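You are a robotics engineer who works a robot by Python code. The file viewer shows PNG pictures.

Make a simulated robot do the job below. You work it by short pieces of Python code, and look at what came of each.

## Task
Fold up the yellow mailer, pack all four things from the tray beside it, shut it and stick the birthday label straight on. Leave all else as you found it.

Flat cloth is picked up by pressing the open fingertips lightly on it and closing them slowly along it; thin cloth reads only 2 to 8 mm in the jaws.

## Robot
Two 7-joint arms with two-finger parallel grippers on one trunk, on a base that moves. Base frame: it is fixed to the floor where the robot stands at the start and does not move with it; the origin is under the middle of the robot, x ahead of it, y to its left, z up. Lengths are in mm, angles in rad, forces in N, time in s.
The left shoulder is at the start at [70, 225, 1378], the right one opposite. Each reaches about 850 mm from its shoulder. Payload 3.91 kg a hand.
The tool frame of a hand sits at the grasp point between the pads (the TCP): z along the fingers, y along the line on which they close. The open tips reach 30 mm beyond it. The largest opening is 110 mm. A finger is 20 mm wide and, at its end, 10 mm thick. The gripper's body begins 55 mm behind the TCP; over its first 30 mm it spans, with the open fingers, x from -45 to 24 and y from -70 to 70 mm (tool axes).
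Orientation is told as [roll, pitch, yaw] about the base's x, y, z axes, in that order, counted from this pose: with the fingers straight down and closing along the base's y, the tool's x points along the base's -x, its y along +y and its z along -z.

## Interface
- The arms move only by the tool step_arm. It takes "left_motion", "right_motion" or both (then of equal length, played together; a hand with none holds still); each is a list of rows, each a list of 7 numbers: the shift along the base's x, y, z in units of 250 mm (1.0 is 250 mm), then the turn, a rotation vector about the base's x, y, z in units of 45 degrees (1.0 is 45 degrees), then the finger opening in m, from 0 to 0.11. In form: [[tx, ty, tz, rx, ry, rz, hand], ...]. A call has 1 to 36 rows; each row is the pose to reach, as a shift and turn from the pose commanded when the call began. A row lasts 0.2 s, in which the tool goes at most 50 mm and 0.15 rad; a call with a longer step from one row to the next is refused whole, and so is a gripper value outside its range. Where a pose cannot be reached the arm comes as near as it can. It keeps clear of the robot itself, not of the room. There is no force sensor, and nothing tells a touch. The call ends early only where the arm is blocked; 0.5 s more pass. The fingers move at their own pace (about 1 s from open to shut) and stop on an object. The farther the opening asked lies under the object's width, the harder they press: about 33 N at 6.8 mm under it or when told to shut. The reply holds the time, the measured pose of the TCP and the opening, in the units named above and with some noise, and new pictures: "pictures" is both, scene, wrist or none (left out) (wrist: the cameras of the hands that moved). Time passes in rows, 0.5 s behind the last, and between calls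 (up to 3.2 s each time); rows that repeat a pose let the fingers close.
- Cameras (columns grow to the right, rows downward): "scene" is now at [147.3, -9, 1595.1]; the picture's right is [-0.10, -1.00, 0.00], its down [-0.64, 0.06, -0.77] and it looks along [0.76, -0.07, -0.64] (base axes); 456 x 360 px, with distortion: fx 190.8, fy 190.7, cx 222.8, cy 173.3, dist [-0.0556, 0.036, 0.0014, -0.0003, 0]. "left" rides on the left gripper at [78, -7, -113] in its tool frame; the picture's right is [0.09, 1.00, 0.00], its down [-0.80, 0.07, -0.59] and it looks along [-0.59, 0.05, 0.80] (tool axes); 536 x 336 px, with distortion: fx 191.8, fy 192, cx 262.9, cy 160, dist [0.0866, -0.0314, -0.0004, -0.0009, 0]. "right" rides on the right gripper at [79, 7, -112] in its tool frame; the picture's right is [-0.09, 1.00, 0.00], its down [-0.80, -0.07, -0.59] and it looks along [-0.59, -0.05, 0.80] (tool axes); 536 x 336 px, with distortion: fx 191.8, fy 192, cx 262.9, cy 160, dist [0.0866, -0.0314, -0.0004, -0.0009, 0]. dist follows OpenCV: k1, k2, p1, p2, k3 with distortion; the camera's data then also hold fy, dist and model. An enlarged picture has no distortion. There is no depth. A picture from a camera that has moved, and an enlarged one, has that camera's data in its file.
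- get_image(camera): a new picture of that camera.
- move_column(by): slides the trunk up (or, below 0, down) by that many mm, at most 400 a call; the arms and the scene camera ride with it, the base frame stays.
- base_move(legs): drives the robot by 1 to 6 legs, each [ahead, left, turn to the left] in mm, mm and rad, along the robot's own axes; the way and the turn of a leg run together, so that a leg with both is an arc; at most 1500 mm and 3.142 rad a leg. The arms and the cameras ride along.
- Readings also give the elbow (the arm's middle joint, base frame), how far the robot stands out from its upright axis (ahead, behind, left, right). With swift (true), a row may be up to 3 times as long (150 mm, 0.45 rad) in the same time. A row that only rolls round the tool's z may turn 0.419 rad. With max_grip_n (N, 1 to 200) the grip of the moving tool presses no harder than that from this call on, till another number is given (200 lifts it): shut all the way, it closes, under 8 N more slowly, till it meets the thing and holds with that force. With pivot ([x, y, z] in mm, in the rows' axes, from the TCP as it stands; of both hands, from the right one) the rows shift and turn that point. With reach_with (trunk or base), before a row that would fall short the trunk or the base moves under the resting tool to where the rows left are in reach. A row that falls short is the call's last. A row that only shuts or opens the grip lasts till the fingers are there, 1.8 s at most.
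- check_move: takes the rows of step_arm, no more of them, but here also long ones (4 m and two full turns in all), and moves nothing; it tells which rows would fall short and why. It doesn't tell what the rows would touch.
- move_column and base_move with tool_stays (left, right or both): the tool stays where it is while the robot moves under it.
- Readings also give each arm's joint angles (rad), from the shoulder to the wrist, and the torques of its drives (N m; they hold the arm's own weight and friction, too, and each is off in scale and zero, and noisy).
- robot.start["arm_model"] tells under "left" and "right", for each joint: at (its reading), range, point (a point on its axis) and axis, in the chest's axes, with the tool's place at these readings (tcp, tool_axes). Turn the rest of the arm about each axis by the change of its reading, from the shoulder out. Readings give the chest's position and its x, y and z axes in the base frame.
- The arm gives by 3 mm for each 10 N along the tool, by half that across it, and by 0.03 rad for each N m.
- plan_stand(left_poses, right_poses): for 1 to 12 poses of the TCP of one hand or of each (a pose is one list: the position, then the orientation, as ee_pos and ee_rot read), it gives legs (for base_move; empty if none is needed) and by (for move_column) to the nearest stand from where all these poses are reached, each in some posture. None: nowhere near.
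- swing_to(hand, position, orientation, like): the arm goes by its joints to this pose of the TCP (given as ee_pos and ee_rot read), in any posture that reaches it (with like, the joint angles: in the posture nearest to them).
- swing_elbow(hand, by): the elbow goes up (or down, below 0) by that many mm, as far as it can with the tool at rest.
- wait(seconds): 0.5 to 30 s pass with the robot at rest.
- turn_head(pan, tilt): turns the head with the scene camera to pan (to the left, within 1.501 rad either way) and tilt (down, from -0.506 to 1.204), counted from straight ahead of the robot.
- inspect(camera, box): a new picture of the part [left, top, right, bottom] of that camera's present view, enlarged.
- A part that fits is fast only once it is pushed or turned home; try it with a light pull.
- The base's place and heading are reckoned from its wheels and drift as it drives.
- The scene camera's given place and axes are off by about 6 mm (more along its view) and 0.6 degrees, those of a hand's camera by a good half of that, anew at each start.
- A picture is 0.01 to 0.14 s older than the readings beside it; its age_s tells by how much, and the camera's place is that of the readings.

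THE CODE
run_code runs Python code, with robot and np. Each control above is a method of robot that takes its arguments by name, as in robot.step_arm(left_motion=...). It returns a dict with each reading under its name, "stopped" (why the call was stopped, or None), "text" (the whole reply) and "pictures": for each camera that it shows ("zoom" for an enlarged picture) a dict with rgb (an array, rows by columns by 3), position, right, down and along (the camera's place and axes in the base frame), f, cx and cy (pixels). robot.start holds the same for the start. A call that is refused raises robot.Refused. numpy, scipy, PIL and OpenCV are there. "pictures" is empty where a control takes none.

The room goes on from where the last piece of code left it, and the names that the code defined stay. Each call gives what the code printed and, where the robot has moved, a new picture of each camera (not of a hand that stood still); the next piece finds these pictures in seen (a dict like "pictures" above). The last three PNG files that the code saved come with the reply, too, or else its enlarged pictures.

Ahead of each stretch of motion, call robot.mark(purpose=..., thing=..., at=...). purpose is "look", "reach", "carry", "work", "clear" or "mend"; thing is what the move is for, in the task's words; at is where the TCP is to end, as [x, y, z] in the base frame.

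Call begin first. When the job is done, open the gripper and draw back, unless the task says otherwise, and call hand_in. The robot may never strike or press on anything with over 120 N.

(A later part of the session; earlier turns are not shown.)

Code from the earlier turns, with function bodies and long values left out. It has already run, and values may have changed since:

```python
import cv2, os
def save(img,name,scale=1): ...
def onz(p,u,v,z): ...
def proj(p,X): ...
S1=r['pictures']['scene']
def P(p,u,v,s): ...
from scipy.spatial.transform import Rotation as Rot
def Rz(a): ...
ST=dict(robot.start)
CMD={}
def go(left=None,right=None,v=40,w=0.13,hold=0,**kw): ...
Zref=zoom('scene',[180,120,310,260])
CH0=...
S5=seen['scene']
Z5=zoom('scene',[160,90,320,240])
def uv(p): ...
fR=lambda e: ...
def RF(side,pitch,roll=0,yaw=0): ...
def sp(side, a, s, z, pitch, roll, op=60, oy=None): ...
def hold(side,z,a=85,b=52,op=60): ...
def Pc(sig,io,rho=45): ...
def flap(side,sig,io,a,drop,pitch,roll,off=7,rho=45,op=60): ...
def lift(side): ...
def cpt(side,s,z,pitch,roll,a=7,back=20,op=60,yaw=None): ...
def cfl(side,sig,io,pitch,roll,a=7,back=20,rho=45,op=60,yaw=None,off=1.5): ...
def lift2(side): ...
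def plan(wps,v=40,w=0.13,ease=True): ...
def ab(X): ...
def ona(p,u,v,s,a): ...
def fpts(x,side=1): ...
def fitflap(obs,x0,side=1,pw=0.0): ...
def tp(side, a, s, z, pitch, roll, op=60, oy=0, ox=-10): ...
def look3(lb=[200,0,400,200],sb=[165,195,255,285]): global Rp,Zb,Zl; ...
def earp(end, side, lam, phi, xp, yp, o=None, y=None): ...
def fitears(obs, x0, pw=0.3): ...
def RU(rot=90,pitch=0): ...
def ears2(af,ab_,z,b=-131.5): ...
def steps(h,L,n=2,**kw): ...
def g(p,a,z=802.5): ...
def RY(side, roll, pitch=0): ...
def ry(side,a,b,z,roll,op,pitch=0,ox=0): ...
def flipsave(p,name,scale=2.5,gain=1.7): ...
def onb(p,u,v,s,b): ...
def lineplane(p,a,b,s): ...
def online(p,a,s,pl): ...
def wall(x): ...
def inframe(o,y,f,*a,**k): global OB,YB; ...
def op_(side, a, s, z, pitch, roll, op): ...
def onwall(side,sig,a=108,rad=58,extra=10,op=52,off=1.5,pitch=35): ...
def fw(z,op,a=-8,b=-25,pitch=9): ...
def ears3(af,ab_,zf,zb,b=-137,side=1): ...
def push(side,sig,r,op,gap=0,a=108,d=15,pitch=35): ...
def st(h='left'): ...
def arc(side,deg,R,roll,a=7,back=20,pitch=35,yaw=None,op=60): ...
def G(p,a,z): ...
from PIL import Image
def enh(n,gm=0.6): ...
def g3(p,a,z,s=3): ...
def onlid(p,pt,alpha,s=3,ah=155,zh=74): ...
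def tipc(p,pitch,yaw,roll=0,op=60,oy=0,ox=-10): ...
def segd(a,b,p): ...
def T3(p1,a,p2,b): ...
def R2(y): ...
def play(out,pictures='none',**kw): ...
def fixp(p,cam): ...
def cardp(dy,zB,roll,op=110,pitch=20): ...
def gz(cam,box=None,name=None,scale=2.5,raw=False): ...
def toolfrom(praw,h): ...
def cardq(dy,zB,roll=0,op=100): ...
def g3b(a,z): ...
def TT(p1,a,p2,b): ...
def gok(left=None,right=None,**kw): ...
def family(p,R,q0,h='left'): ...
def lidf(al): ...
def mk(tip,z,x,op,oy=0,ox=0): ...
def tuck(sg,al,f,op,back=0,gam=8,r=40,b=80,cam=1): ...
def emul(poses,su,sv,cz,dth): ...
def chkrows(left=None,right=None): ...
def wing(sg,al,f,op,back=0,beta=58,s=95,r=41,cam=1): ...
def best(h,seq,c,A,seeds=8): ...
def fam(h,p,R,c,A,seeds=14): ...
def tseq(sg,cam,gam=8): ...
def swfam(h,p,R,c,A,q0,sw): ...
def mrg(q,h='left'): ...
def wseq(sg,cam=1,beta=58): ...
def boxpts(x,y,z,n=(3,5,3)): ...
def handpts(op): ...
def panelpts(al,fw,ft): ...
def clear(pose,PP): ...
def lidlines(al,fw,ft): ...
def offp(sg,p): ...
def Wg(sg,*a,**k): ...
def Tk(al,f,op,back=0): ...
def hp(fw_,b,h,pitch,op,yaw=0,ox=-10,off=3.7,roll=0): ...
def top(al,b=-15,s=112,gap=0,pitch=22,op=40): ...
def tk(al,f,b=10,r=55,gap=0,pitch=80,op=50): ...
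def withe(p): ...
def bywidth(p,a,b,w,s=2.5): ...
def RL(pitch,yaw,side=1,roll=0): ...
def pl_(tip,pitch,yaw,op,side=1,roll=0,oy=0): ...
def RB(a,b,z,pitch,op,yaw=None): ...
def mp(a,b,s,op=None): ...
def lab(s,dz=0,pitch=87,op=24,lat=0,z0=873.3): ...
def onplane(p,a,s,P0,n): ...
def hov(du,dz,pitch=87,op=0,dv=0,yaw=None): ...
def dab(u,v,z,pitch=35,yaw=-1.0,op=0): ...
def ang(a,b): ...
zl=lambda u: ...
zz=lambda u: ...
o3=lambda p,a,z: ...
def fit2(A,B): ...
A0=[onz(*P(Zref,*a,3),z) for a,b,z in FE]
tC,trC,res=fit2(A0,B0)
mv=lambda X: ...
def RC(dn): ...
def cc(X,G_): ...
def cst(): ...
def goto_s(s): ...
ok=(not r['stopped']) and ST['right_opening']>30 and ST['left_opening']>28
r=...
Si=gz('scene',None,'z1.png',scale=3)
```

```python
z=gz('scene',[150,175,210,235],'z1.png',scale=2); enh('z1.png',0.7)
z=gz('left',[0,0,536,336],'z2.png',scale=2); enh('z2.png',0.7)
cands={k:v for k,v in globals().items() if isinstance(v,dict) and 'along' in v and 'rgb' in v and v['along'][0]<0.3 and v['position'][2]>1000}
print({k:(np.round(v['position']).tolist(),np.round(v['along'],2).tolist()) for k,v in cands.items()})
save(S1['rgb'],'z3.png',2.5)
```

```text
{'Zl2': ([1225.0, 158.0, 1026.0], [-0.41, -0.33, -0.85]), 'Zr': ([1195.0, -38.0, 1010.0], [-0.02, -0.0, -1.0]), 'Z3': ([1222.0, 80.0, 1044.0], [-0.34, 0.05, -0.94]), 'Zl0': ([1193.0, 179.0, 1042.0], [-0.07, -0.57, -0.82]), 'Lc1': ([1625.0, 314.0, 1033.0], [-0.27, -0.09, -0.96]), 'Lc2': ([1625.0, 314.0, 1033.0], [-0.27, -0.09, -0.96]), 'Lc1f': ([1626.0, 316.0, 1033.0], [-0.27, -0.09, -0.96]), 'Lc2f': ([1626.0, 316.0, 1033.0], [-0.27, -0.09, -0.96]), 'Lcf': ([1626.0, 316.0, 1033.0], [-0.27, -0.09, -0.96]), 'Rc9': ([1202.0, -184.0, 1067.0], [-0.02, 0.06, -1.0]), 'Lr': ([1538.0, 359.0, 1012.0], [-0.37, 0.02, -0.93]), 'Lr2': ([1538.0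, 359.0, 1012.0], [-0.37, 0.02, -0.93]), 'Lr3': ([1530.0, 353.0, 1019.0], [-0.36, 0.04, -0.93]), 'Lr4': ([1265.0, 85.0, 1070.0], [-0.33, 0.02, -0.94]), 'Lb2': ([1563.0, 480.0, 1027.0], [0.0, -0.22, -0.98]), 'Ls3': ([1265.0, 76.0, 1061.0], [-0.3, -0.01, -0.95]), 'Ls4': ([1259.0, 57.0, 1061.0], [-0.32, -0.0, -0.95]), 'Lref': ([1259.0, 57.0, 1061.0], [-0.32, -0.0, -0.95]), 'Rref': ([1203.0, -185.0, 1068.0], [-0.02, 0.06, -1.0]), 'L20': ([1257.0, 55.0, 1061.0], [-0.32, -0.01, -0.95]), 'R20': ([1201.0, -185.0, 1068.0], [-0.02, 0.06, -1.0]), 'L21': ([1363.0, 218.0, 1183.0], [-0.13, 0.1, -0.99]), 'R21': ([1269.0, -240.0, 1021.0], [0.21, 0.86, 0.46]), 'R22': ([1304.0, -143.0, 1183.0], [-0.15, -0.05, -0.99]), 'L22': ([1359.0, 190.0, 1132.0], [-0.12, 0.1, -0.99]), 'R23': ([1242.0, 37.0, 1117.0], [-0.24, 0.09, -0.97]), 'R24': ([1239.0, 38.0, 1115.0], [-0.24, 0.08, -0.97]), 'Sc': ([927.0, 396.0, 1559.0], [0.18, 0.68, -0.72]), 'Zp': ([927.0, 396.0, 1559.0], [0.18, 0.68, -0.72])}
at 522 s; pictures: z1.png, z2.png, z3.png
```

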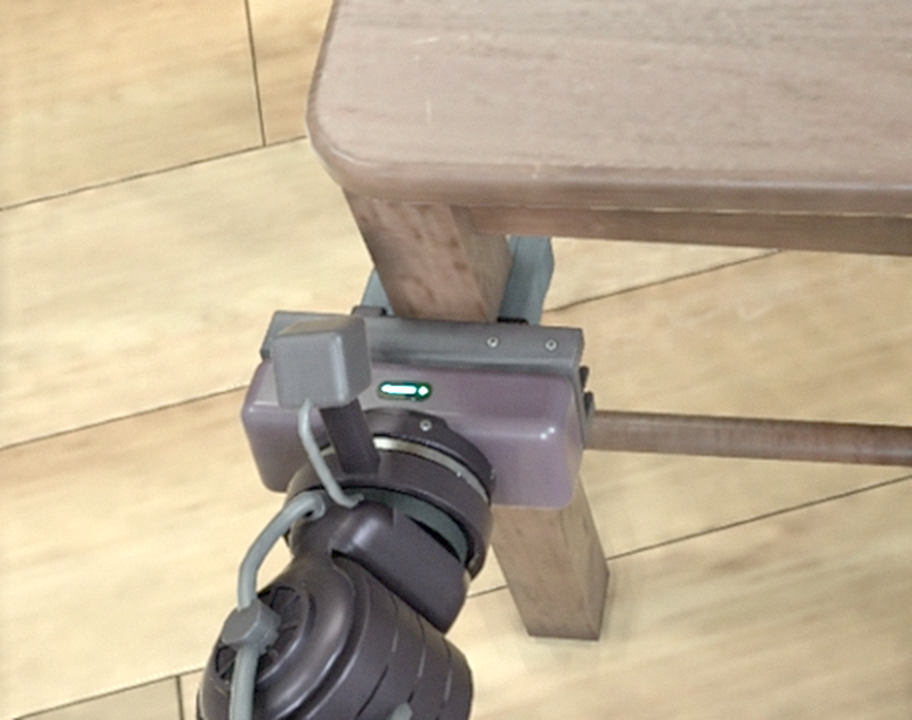

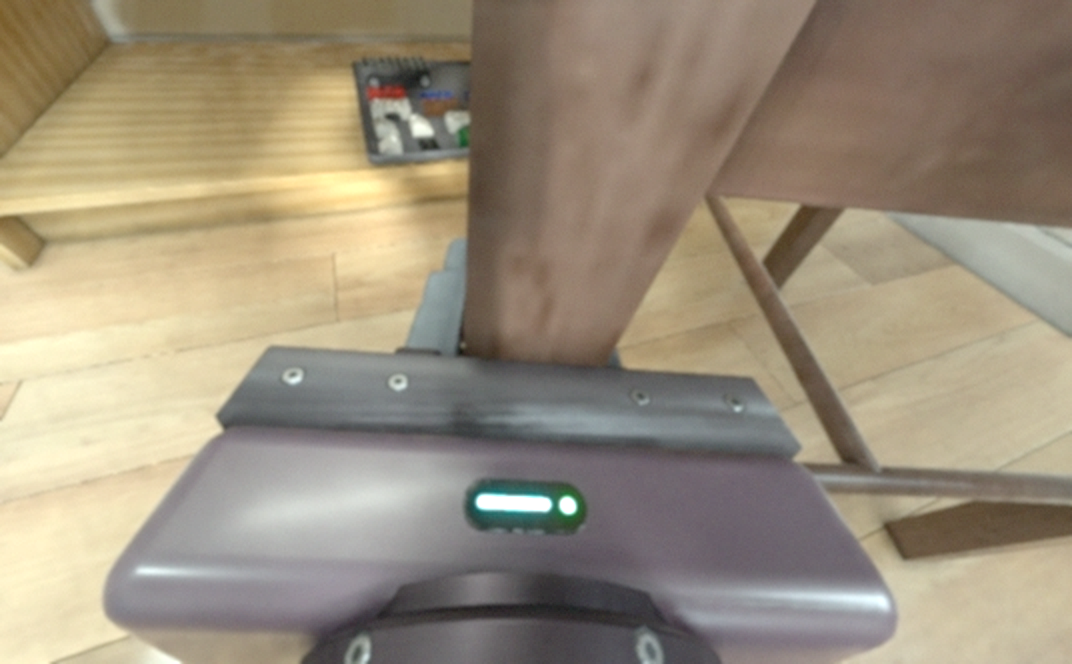

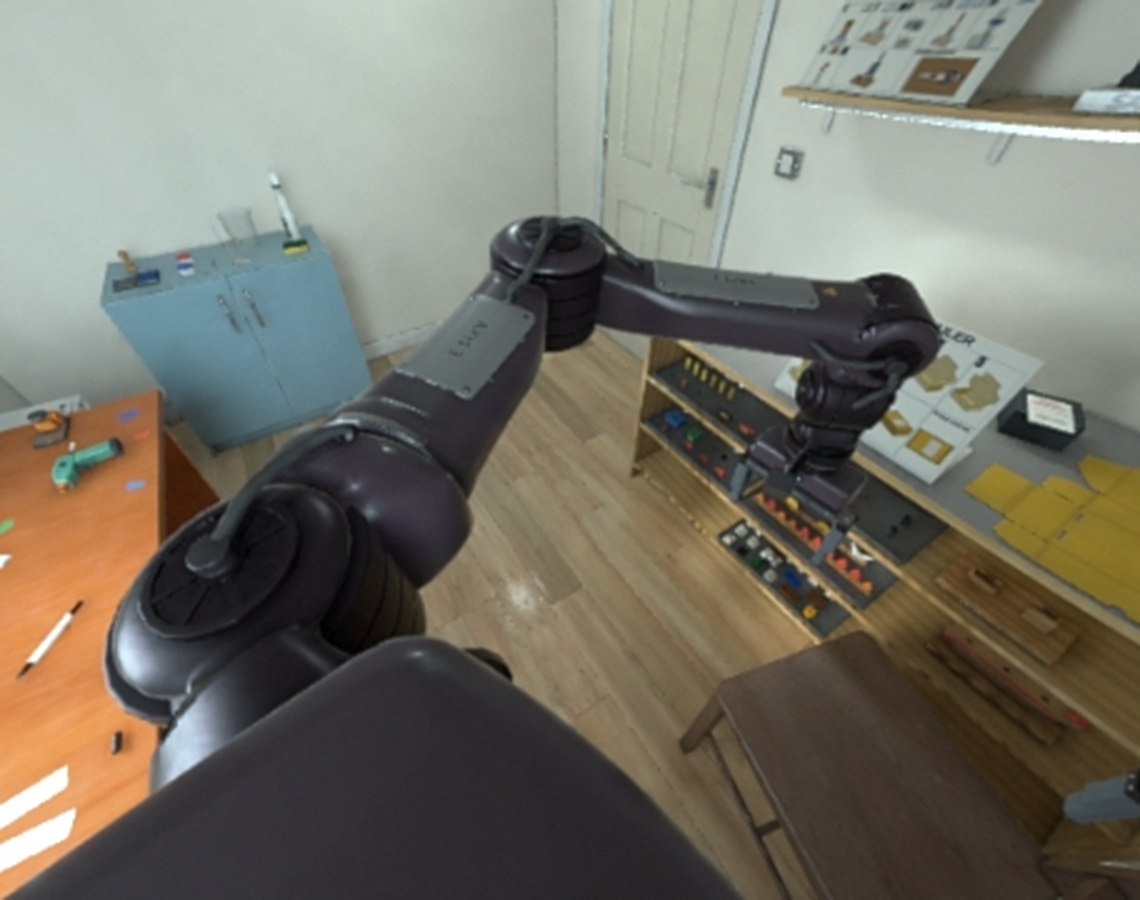

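```python
for z in (720,760): print(z,[onz(*P(S1,*a,2.5),z).round(0).tolist() for a in [(161,391),(158,540),(156,740)]])
print('desk floor corner S1',onz(*P(S1,219,498,2.5),0).round(0))
# drift: static landmarks now (Si) vs start (S5)
for nm,a,b,z in [('counter left foot',(311,527),(187,508),0),('counter FR top',(1088,18),(905,63),801)]:
    print(nm,o3(Si,a,z),o3(S5,b,z))
print('skirting S5',uv(o3(S5,(950,830),0)),uv(o3(S5,(885,660),0)))
```

```text
720 [[-133.0, 1704.0, 720.0], [-211.0, 1082.0, 720.0], [-260.0, 639.0, 720.0]]
760 [[-122.0, 1629.0, 760.0], [-196.0, 1035.0, 760.0], [-243.0, 613.0, 760.0]]
desk floor corner S1 [-239. 2006.    0.]
counter left foot [1235. 1013.    0.] [1236.  980.    0.]
counter FR top [1112. -499.  801.] [1061. -521.  801.]
skirting S5 [ 209.74 -408.95    0.  ] [ 515.21 -409.98    0.  ]
at 522 s; pictures: none, as the robot has not moved
```

```python
def ortho(p,x0,x1,y0,y1,z=0,res=1.5):
    xs=np.arange(x1,x0,-res); ys=np.arange(y1,y0,-res)
    X,Y=np.meshgrid(xs,ys,indexing='ij'); Q=np.stack([X.ravel(),Y.ravel(),np.full(X.size,z)],1)
    q=proj(p,Q).astype(np.float32); front=((Q-p['position'])@p['along'])>50
    q[~front]=-100
    return cv2.remap(np.ascontiguousarray(p['rgb']).astype(np.uint8),q[:,0].reshape(X.shape),q[:,1].reshape(X.shape),cv2.INTER_CUBIC)
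Zi=gz('scene',[150,100,370,274],None)
a=ortho(Z5,300,1200,-500,400); b=ortho(Zi,300,1200,-500,400); c_=ortho(Zref,300,1200,-500,400)
Image.fromarray(np.hstack([a,c_,b])).save('z1.png'); enh('z1.png',0.8)
save(Zi['rgb'],'z2.png',3)
```

```text
at 522 s; pictures: z1.png, z2.png
```

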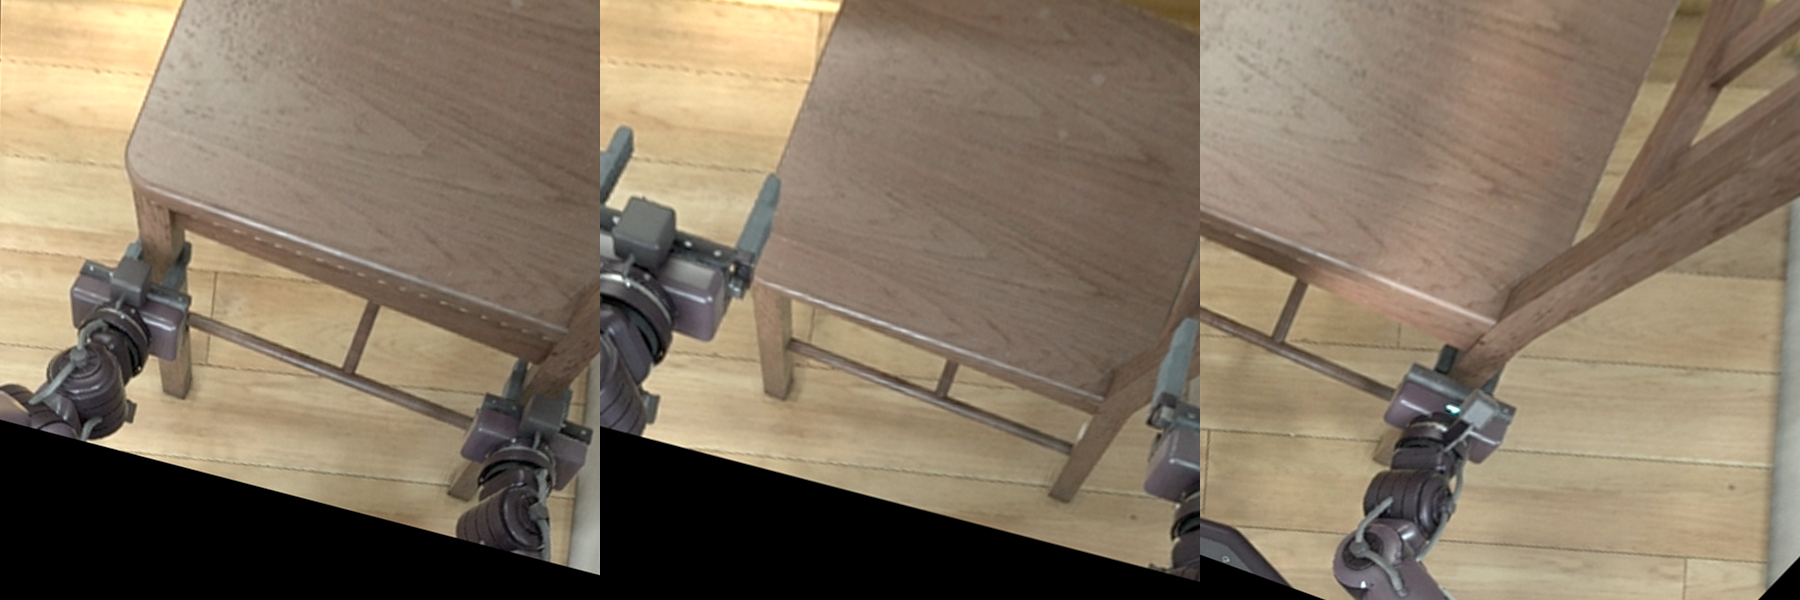

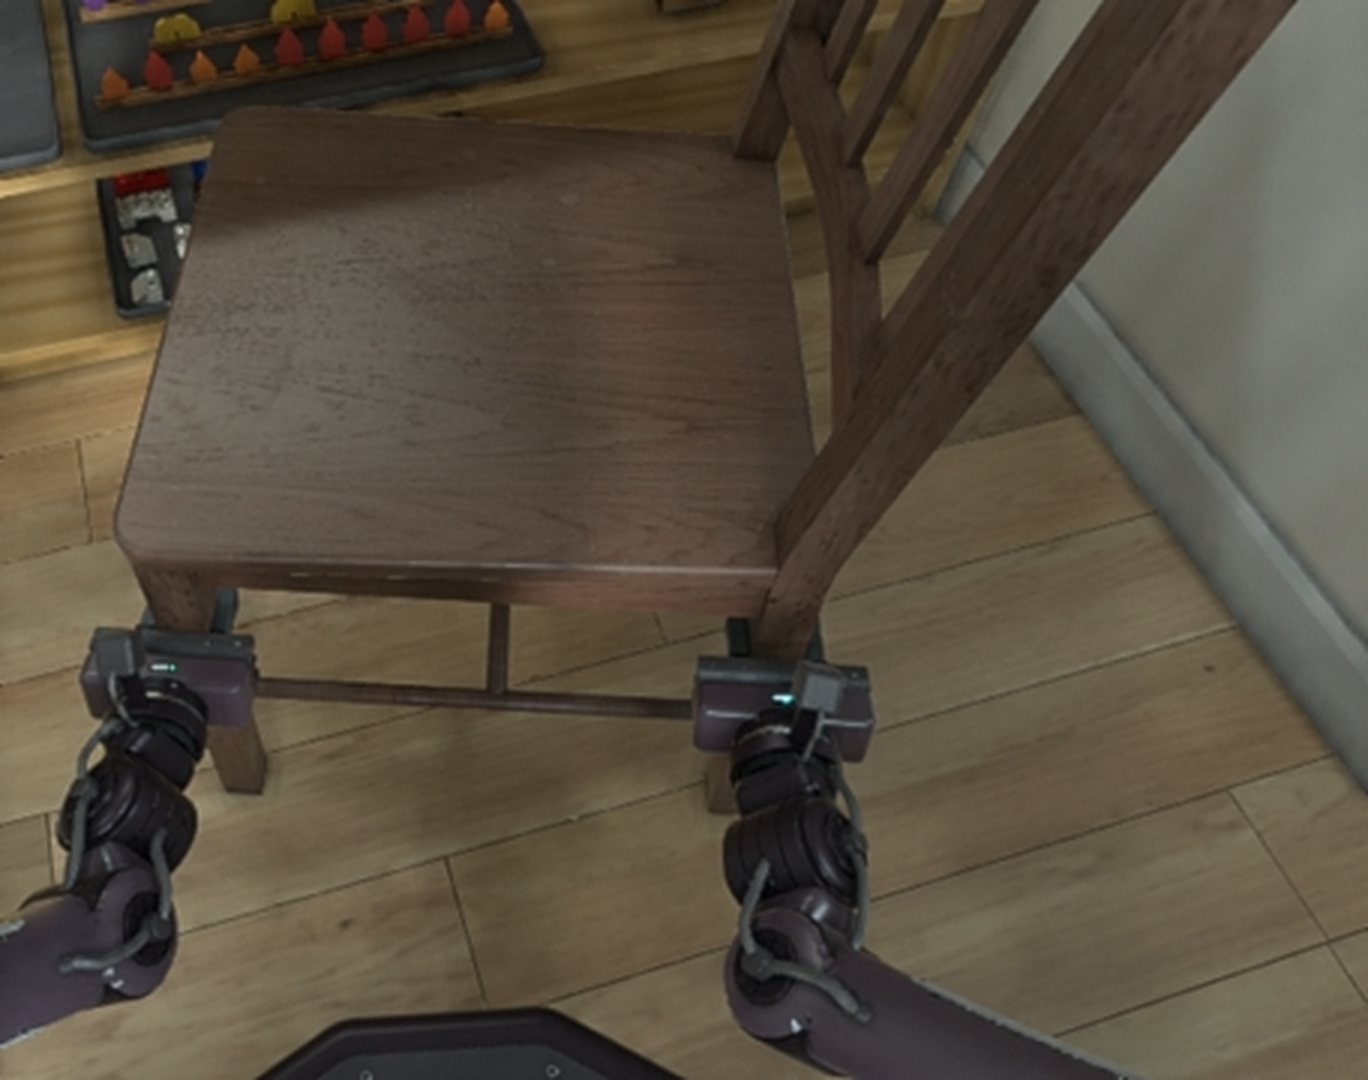

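```python
f0=lambda p,a,z=0: onz(*P(p,*a,3),z)
LA=[f0(Z5,(384,890)),f0(Zref,(886,1008)),f0(S5,(187,508))]; LB=[f0(Zi,(665,642)),f0(Zi,(1210,667)),f0(Si,(311,527))]
td,trd,res=fit2(LA,LB); print('drift',td,trd,res)
CA=[f0(Z5,(337,956)),f0(Z5,(888,1005)),f0(Z5,(733,286),470),f0(Z5,(707,356),470),f0(Z5,(924,246),470)]
CB=[f0(Zi,(243,793)),f0(Zi,(727,813)),f0(Zi,(568,198),470),f0(Zi,(549,261),470),f0(Zi,(735,156),470)]
def remain(CB,td,trd):
    CT=[np.array([*(R2(td)@a[:2]+trd),a[2]]) for a in CA]
    t,tr,res=fit2(CB,CT); print('chair move',round(t,3),(np.mean(CT,0)-np.mean(CB,0)).round(1),res)
    b=np.array(ST['robot x, y, heading']); return np.array([*(R2(t)@b[:2]+tr),b[2]+t])
BT=remain(CB,td,trd); print(BT)
```

```text
drift 0.03505388095485605 [ 32.12 -10.91] [1.7 1.7 1.6]
chair move 0.077 [ -18.1 -388.7    0. ] [1.9 2.8 1.1 2.2 1. ]
[116.85  88.13  -0.22]
at 522 s; pictures: none, as the robot has not moved
```

```python
B1=np.array(ST['robot x, y, heading']); B0_=BT
robot.mark(purpose='carry',thing='chair (back to its place)',at=[531.,-261.,325.])
for s in (0.29,0.58,0.86):
    r=goto_s(s)
    if r['stopped'] or ST['right_opening']<30 or ST['left_opening']<28: break
Sj=gz('scene',None,'z1.png',scale=3)
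Zj=gz('scene',[150,100,370,274],'z2.png',scale=3)
```

```text
[  24.63 -124.13    0.02] stopped in leg 1: the robot was blocked; the commanded pose is now the measured one
base [147.1, 461.4, -0.285]
left local [537.2 174.8 309.3] open 31.7 tau [8.46, 2.67, 5.17, 4.9, 2.31, -0.05, 0.13] q [0.302, 0.319, -1.337, 0.773, 0.89, 0.019, -2.084]
right local [ 488.5 -241.9  323. ] open 33.8 tau [9.29, 0.69, 0.71, 5.33, 1.38, 1.36, -0.19] q [0.045, 0.387, -1.0, 1.047, 0.984, -0.065, -2.375]
at 524 s; pictures: scene, right, left, z1.png, z2.png
```

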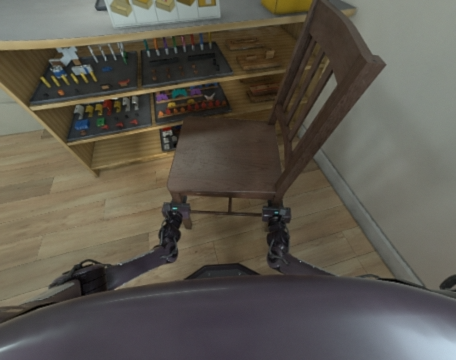

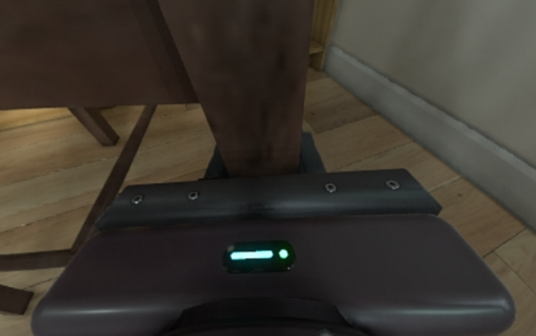

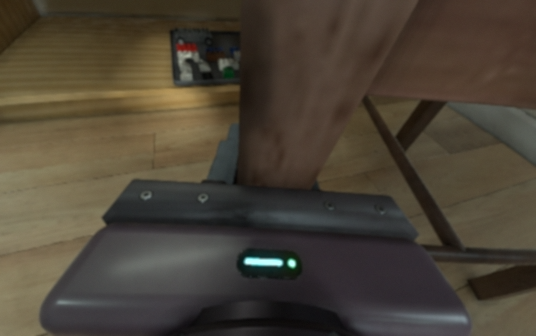

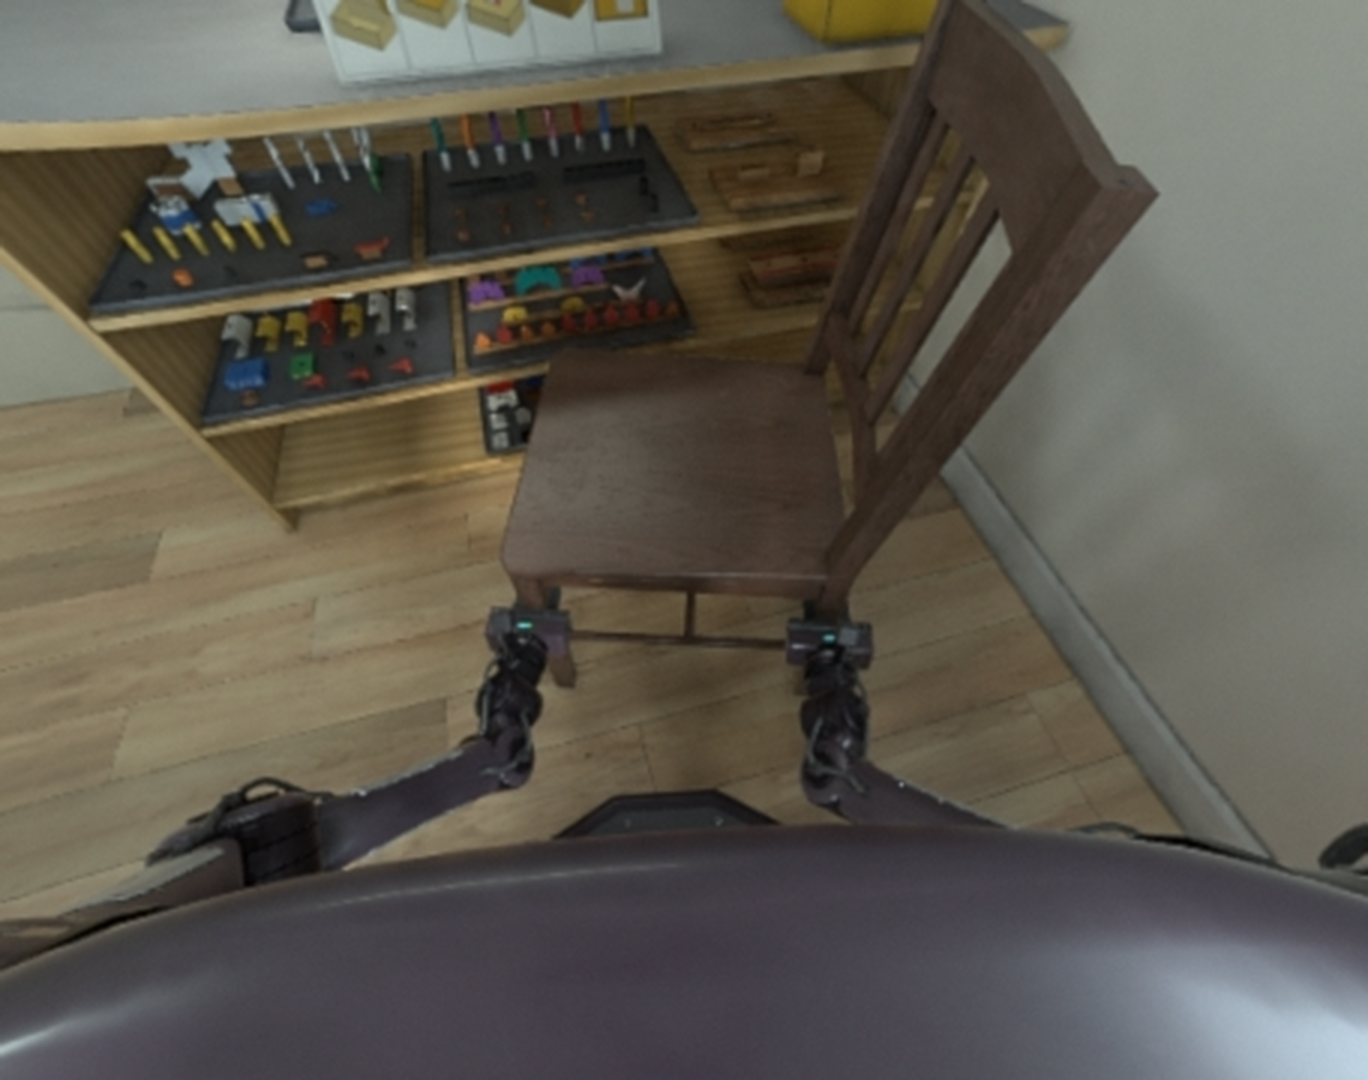

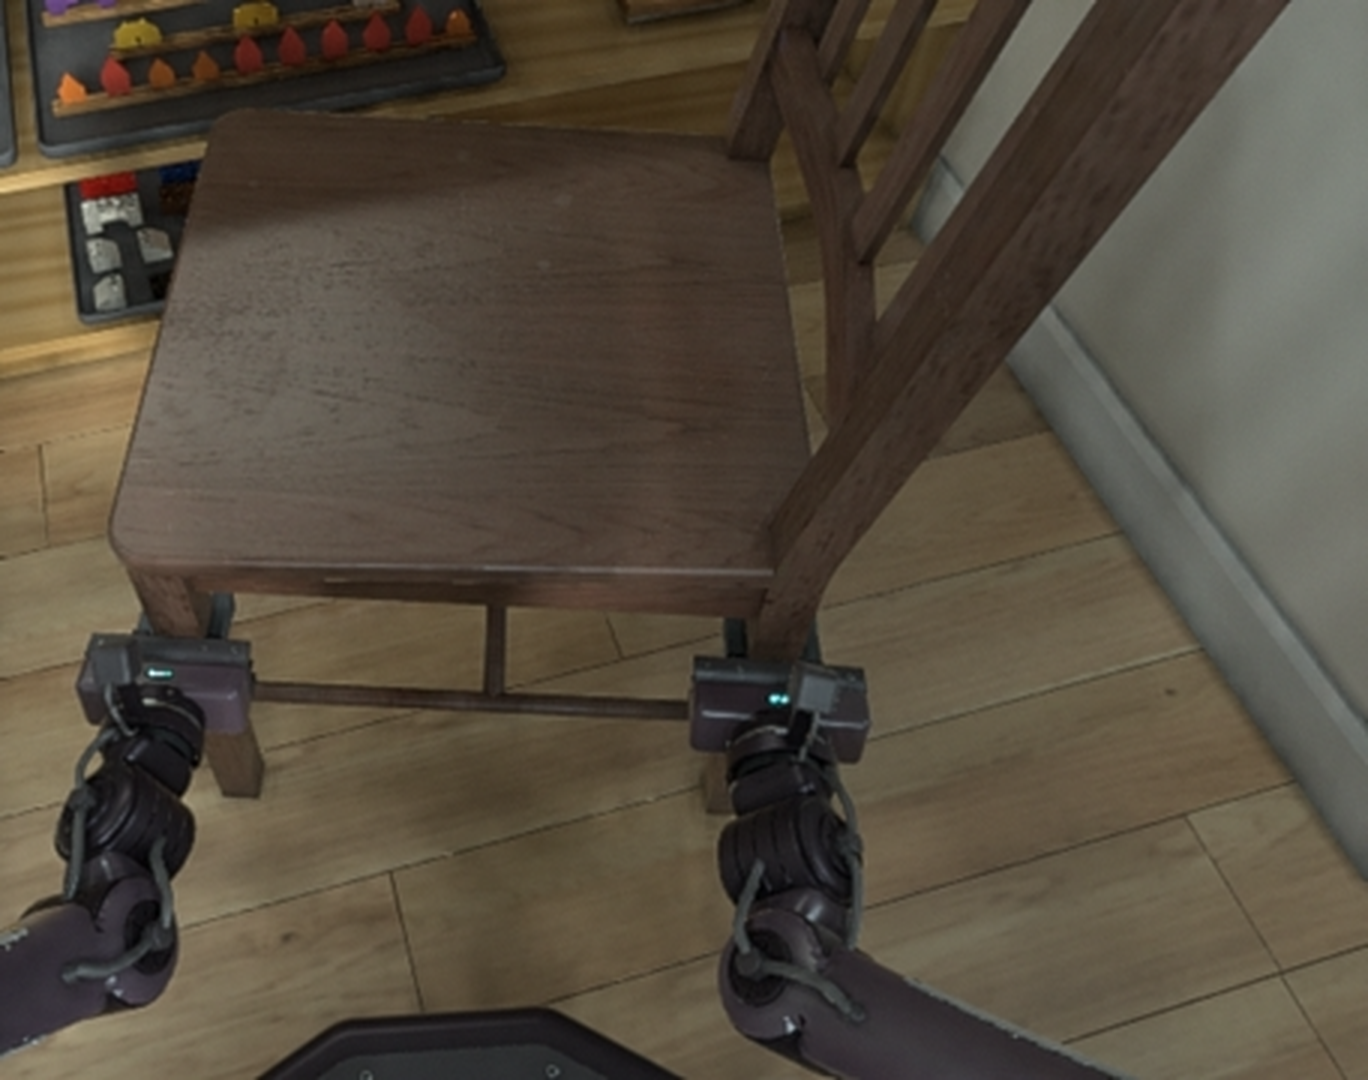

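```python
CBj=[f0(Zj,(240,797)),f0(Zj,(724,813)),f0(Zj,(562,200),470),f0(Zj,(544,264),470),f0(Zj,(728,156),470)]
t,tr,res=fit2(CA,CBj); print(t,tr,res)
cwj=Rz(t)@np.array([0.944,-0.33,0]); cej=Rz(t)@np.array([0.33,0.944,0])
GLj=np.array([*(R2(t)@CH0['L'][:2]+tr),324.])
d=np.array(ST['left_ee_pos'])-GLj; print('left TCP now rel. first grip: along',d@cwj,'side',d@cej,'z',d[2])
Rn=Rz(t-tC)@RC(14); print('rot change',Rot.from_matrix(Rn@CMD['left'][1].T).as_rotvec())
tgt=np.array(ST['left_ee_pos'])-30*cwj; tgt[2]=323
robot.mark(purpose='mend',thing='chair (re-seat the left grip on the front leg)',at=[float(x) for x in tgt])
c0=CMD['left']
r=play({'left':[[c0[0],c0[1],0.048]]})
print(ST['left_opening'])
r=go(left=[(tgt,Rn,0.048)],v=16)
r=play({'left':[[tgt,Rn,0.0]]})
cst()
z=gz('scene',[150,175,210,235],'z1.png',scale=2); enh('z1.png',0.7)
```

```text
-0.017441446496831558 [ 57.15 368.33] [1.8 2.2 0.7 1.3 1.4]
left TCP now rel. first grip: along 39.952938131380314 side 0.05750084946646254 z -14.699999999999989
rot change [0.01 0.02 0.04]
47.8
base [147.2, 461.1, -0.285]
left local [507.2 178.7 323.8] open 32.3 tau [7.14, -0.36, 3.93, 6.27, 0.96, 0.24, 0.2] q [0.244, 0.436, -1.358, 1.002, 0.937, -0.075, -2.154]
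right local [ 488.3 -241.6  323.1] open 33.8 tau [9.37, 2.25, 1.11, 6.41, 1.38, 1.2, -0.02] q [0.047, 0.384, -1.0, 1.042, 0.984, -0.063, -2.375]
at 528 s; pictures: scene, left, z1.png
```

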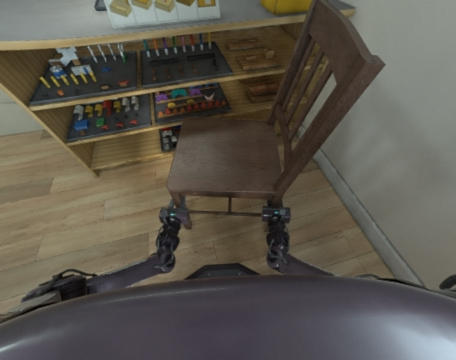

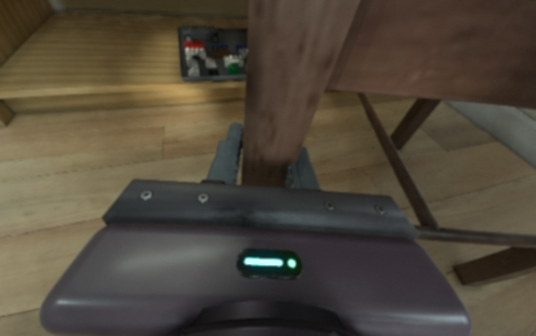

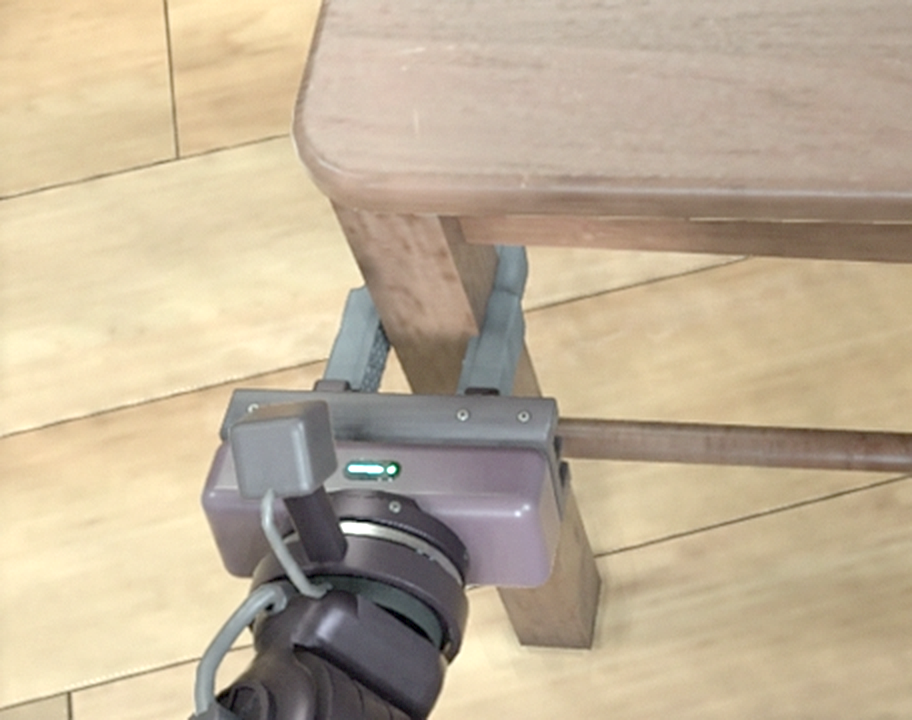

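```python
BT=remain(CBj,td,trd); print(BT)
B1=np.array(ST['robot x, y, heading']); B0_=BT+np.array([0,18,-0.035])
robot.mark(purpose='carry',thing='chair (back to its place)',at=[531.,-261.,325.])
r=goto_s(0.83)
Sk=gz('scene',None,'z1.png',scale=3)
Zk=gz('scene',[150,100,370,274],'z2.png',scale=3)
```

```text
chair move 0.052 [ -15.8 -343.2    0. ] [1.8 2.2 0.7 1.3 1.4]
[117.17  86.45  -0.23]
[  57.19 -291.51    0.01] None
base [119.2, 162.0, -0.264]
left local [506.7 177.6 318.5] open 32.1 tau [15.38, -4.12, 6.73, 10.43, 2.6, 2.08, -0.09] q [0.232, 0.433, -1.356, 0.993, 0.948, -0.079, -2.15]
right local [ 495.8 -242.1  324.1] open 33.9 tau [5.11, 4.0, 0.74, 4.05, 2.22, 0.92, 0.05] q [0.052, 0.377, -1.0, 1.04, 0.984, -0.065, -2.381]
at 530 s; pictures: scene, right, left, z1.png, z2.png
```

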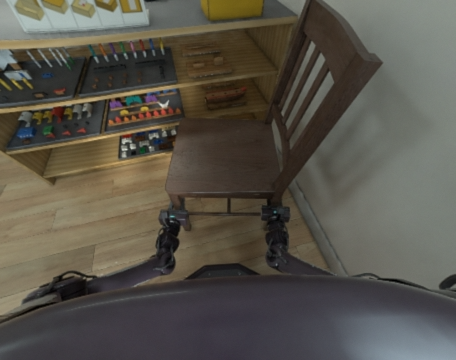

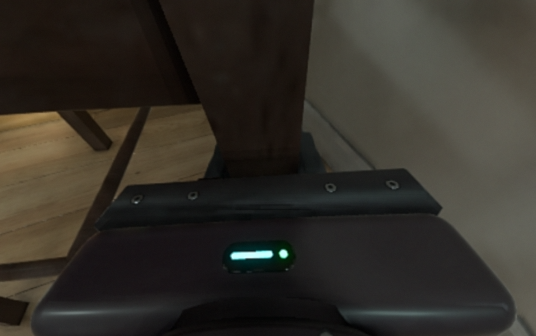

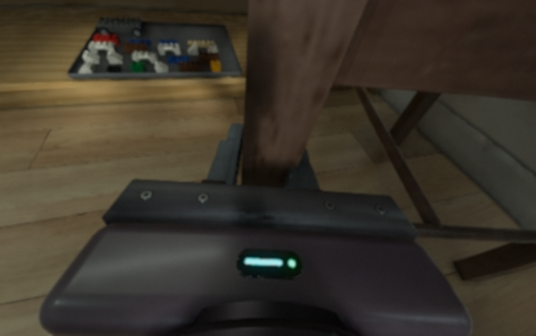

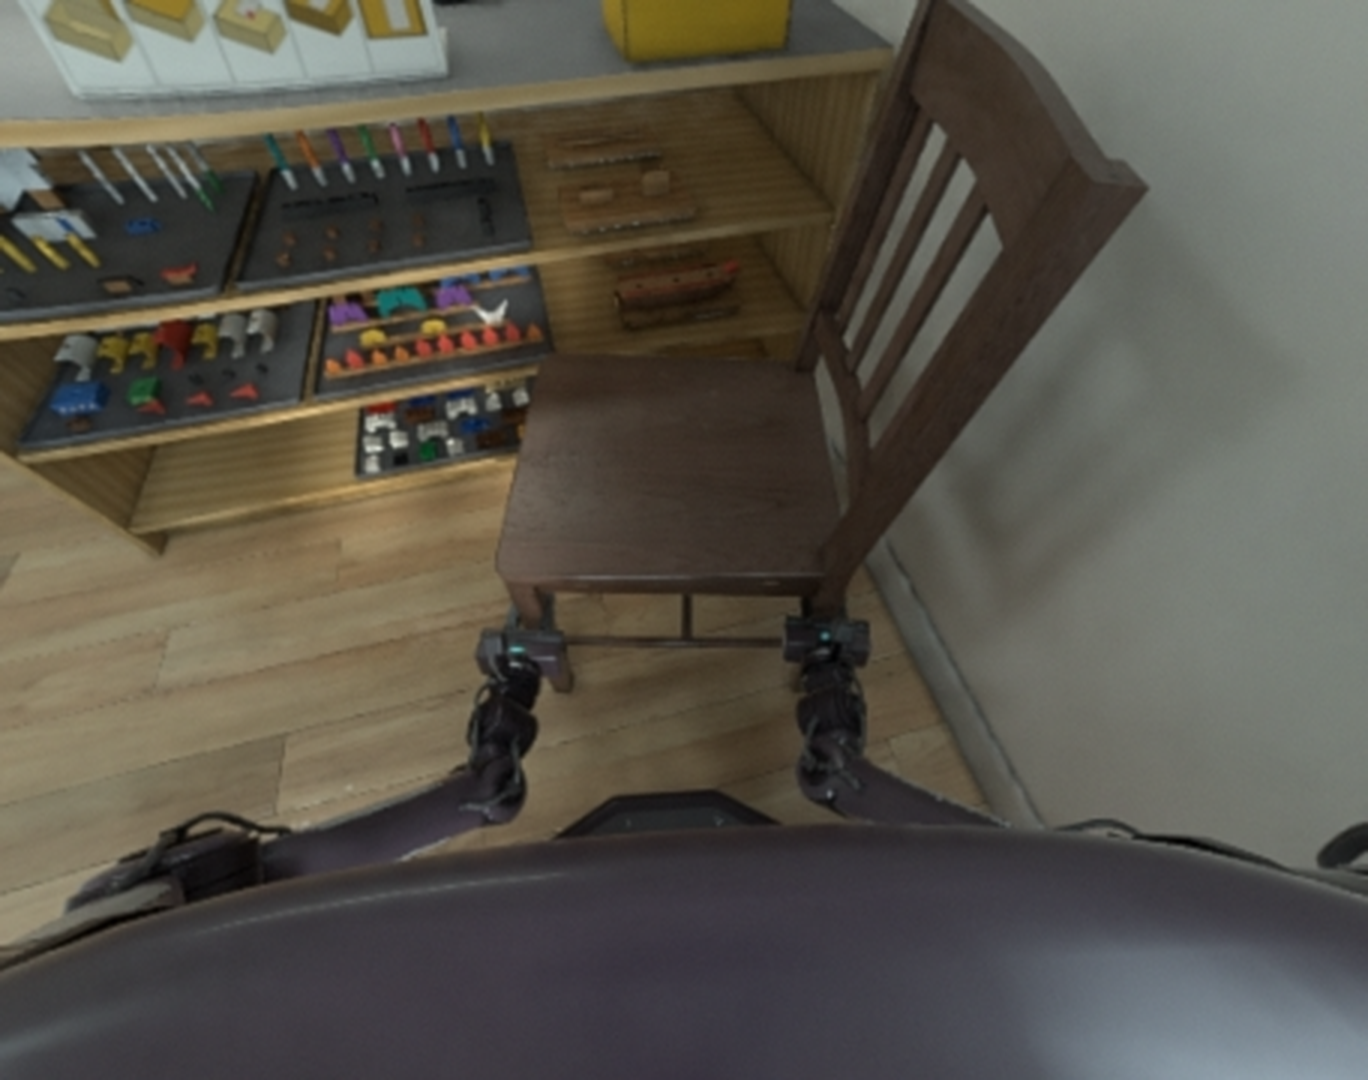

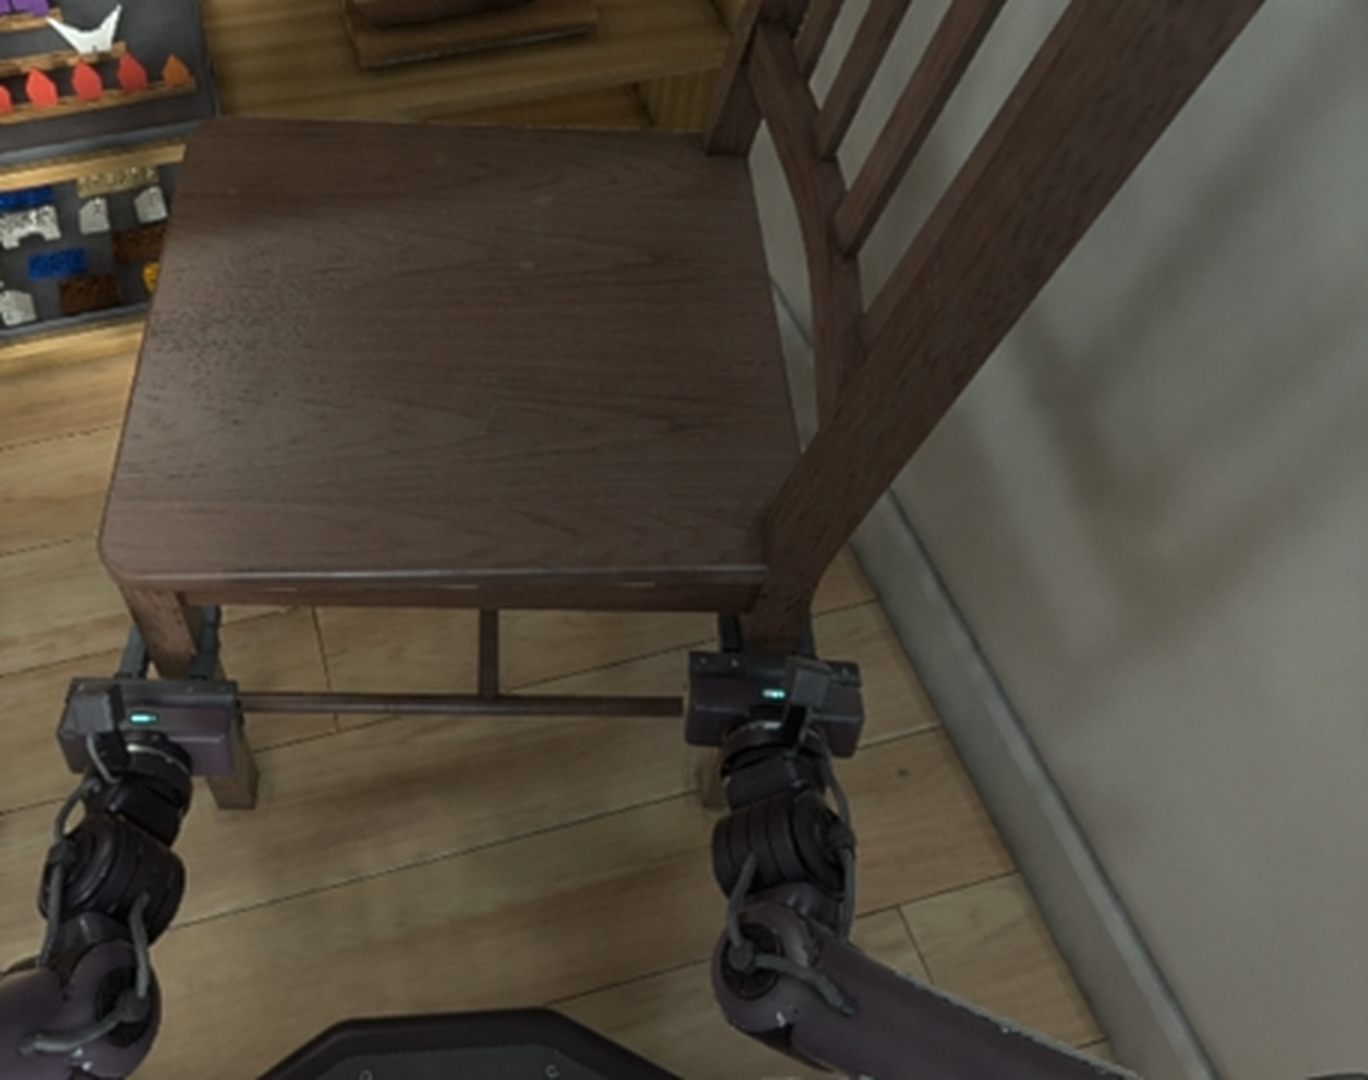

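```python
LB=[f0(Zk,(337,732)),f0(Zk,(903,772)),f0(Sk,(160,554))]
td,trd,res=fit2(LA,LB); print('drift',td,trd,res)
CBk=[f0(Zk,(235,809)),f0(Zk,(719,808)),f0(Zk,(542,200),470),f0(Zk,(527,265),470),f0(Zk,(706,153),470)]
BT=remain(CBk,td,trd); print(BT,ST['robot x, y, heading'])
back=lambda X: np.array([*(R2(-td)@(np.array(X[:2])-trd)),X[2]])
print('right elbow uv (start frame)',uv(back(ST['right_elbow'])),'skirting',uv(back(f0(Zk,(1020,870)))),ST['stands out'])
print('far post top orig uv',uv(A0[3]))
```

```text
drift 0.04293169148877282 [ 25.44 -18.01] [2.  3.3 3.9]
chair move 0.01 [ -3.3 -63.4   0. ] [1.9 2.3 1.4 2.  0.8]
[113.15  92.38  -0.25] [119.2, 162.0, -0.264]
right elbow uv (start frame) [ 116.11 -149.65  599.8 ] skirting [ 352.39 -416.61    0.  ] [535.0, 265.0, 406.0, 401.0]
far post top orig uv [ 850.79 -355.88  920.  ]
at 530 s; pictures: none, as the robot has not moved
```

```python
B1=np.array(ST['robot x, y, heading']); B0_=BT
robot.mark(purpose='carry',thing='chair (back to its place)',at=[531.,-261.,325.])
r=goto_s(0.92)
Sm=gz('scene',None,'z1.png',scale=3)
Zm2=gz('scene',[150,100,370,274],'z2.png',scale=3)
```

```text
[ 11.03 -63.34   0.01] None
base [118.9, 97.9, -0.253]
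left local [499.5 177.1 316.1] open 31.7 tau [11.55, -0.01, 5.95, 7.4, 2.46, 1.83, -0.02] q [0.225, 0.424, -1.349, 0.991, 0.955, -0.094, -2.157]
right local [ 492.9 -244.5  323.6] open 33.9 tau [6.29, 2.38, 0.92, 5.13, 2.81, 1.17, -0.14] q [0.059, 0.375, -0.998, 1.031, 0.974, -0.059, -2.372]
at 531 s; pictures: scene, right, left, z1.png, z2.png
```

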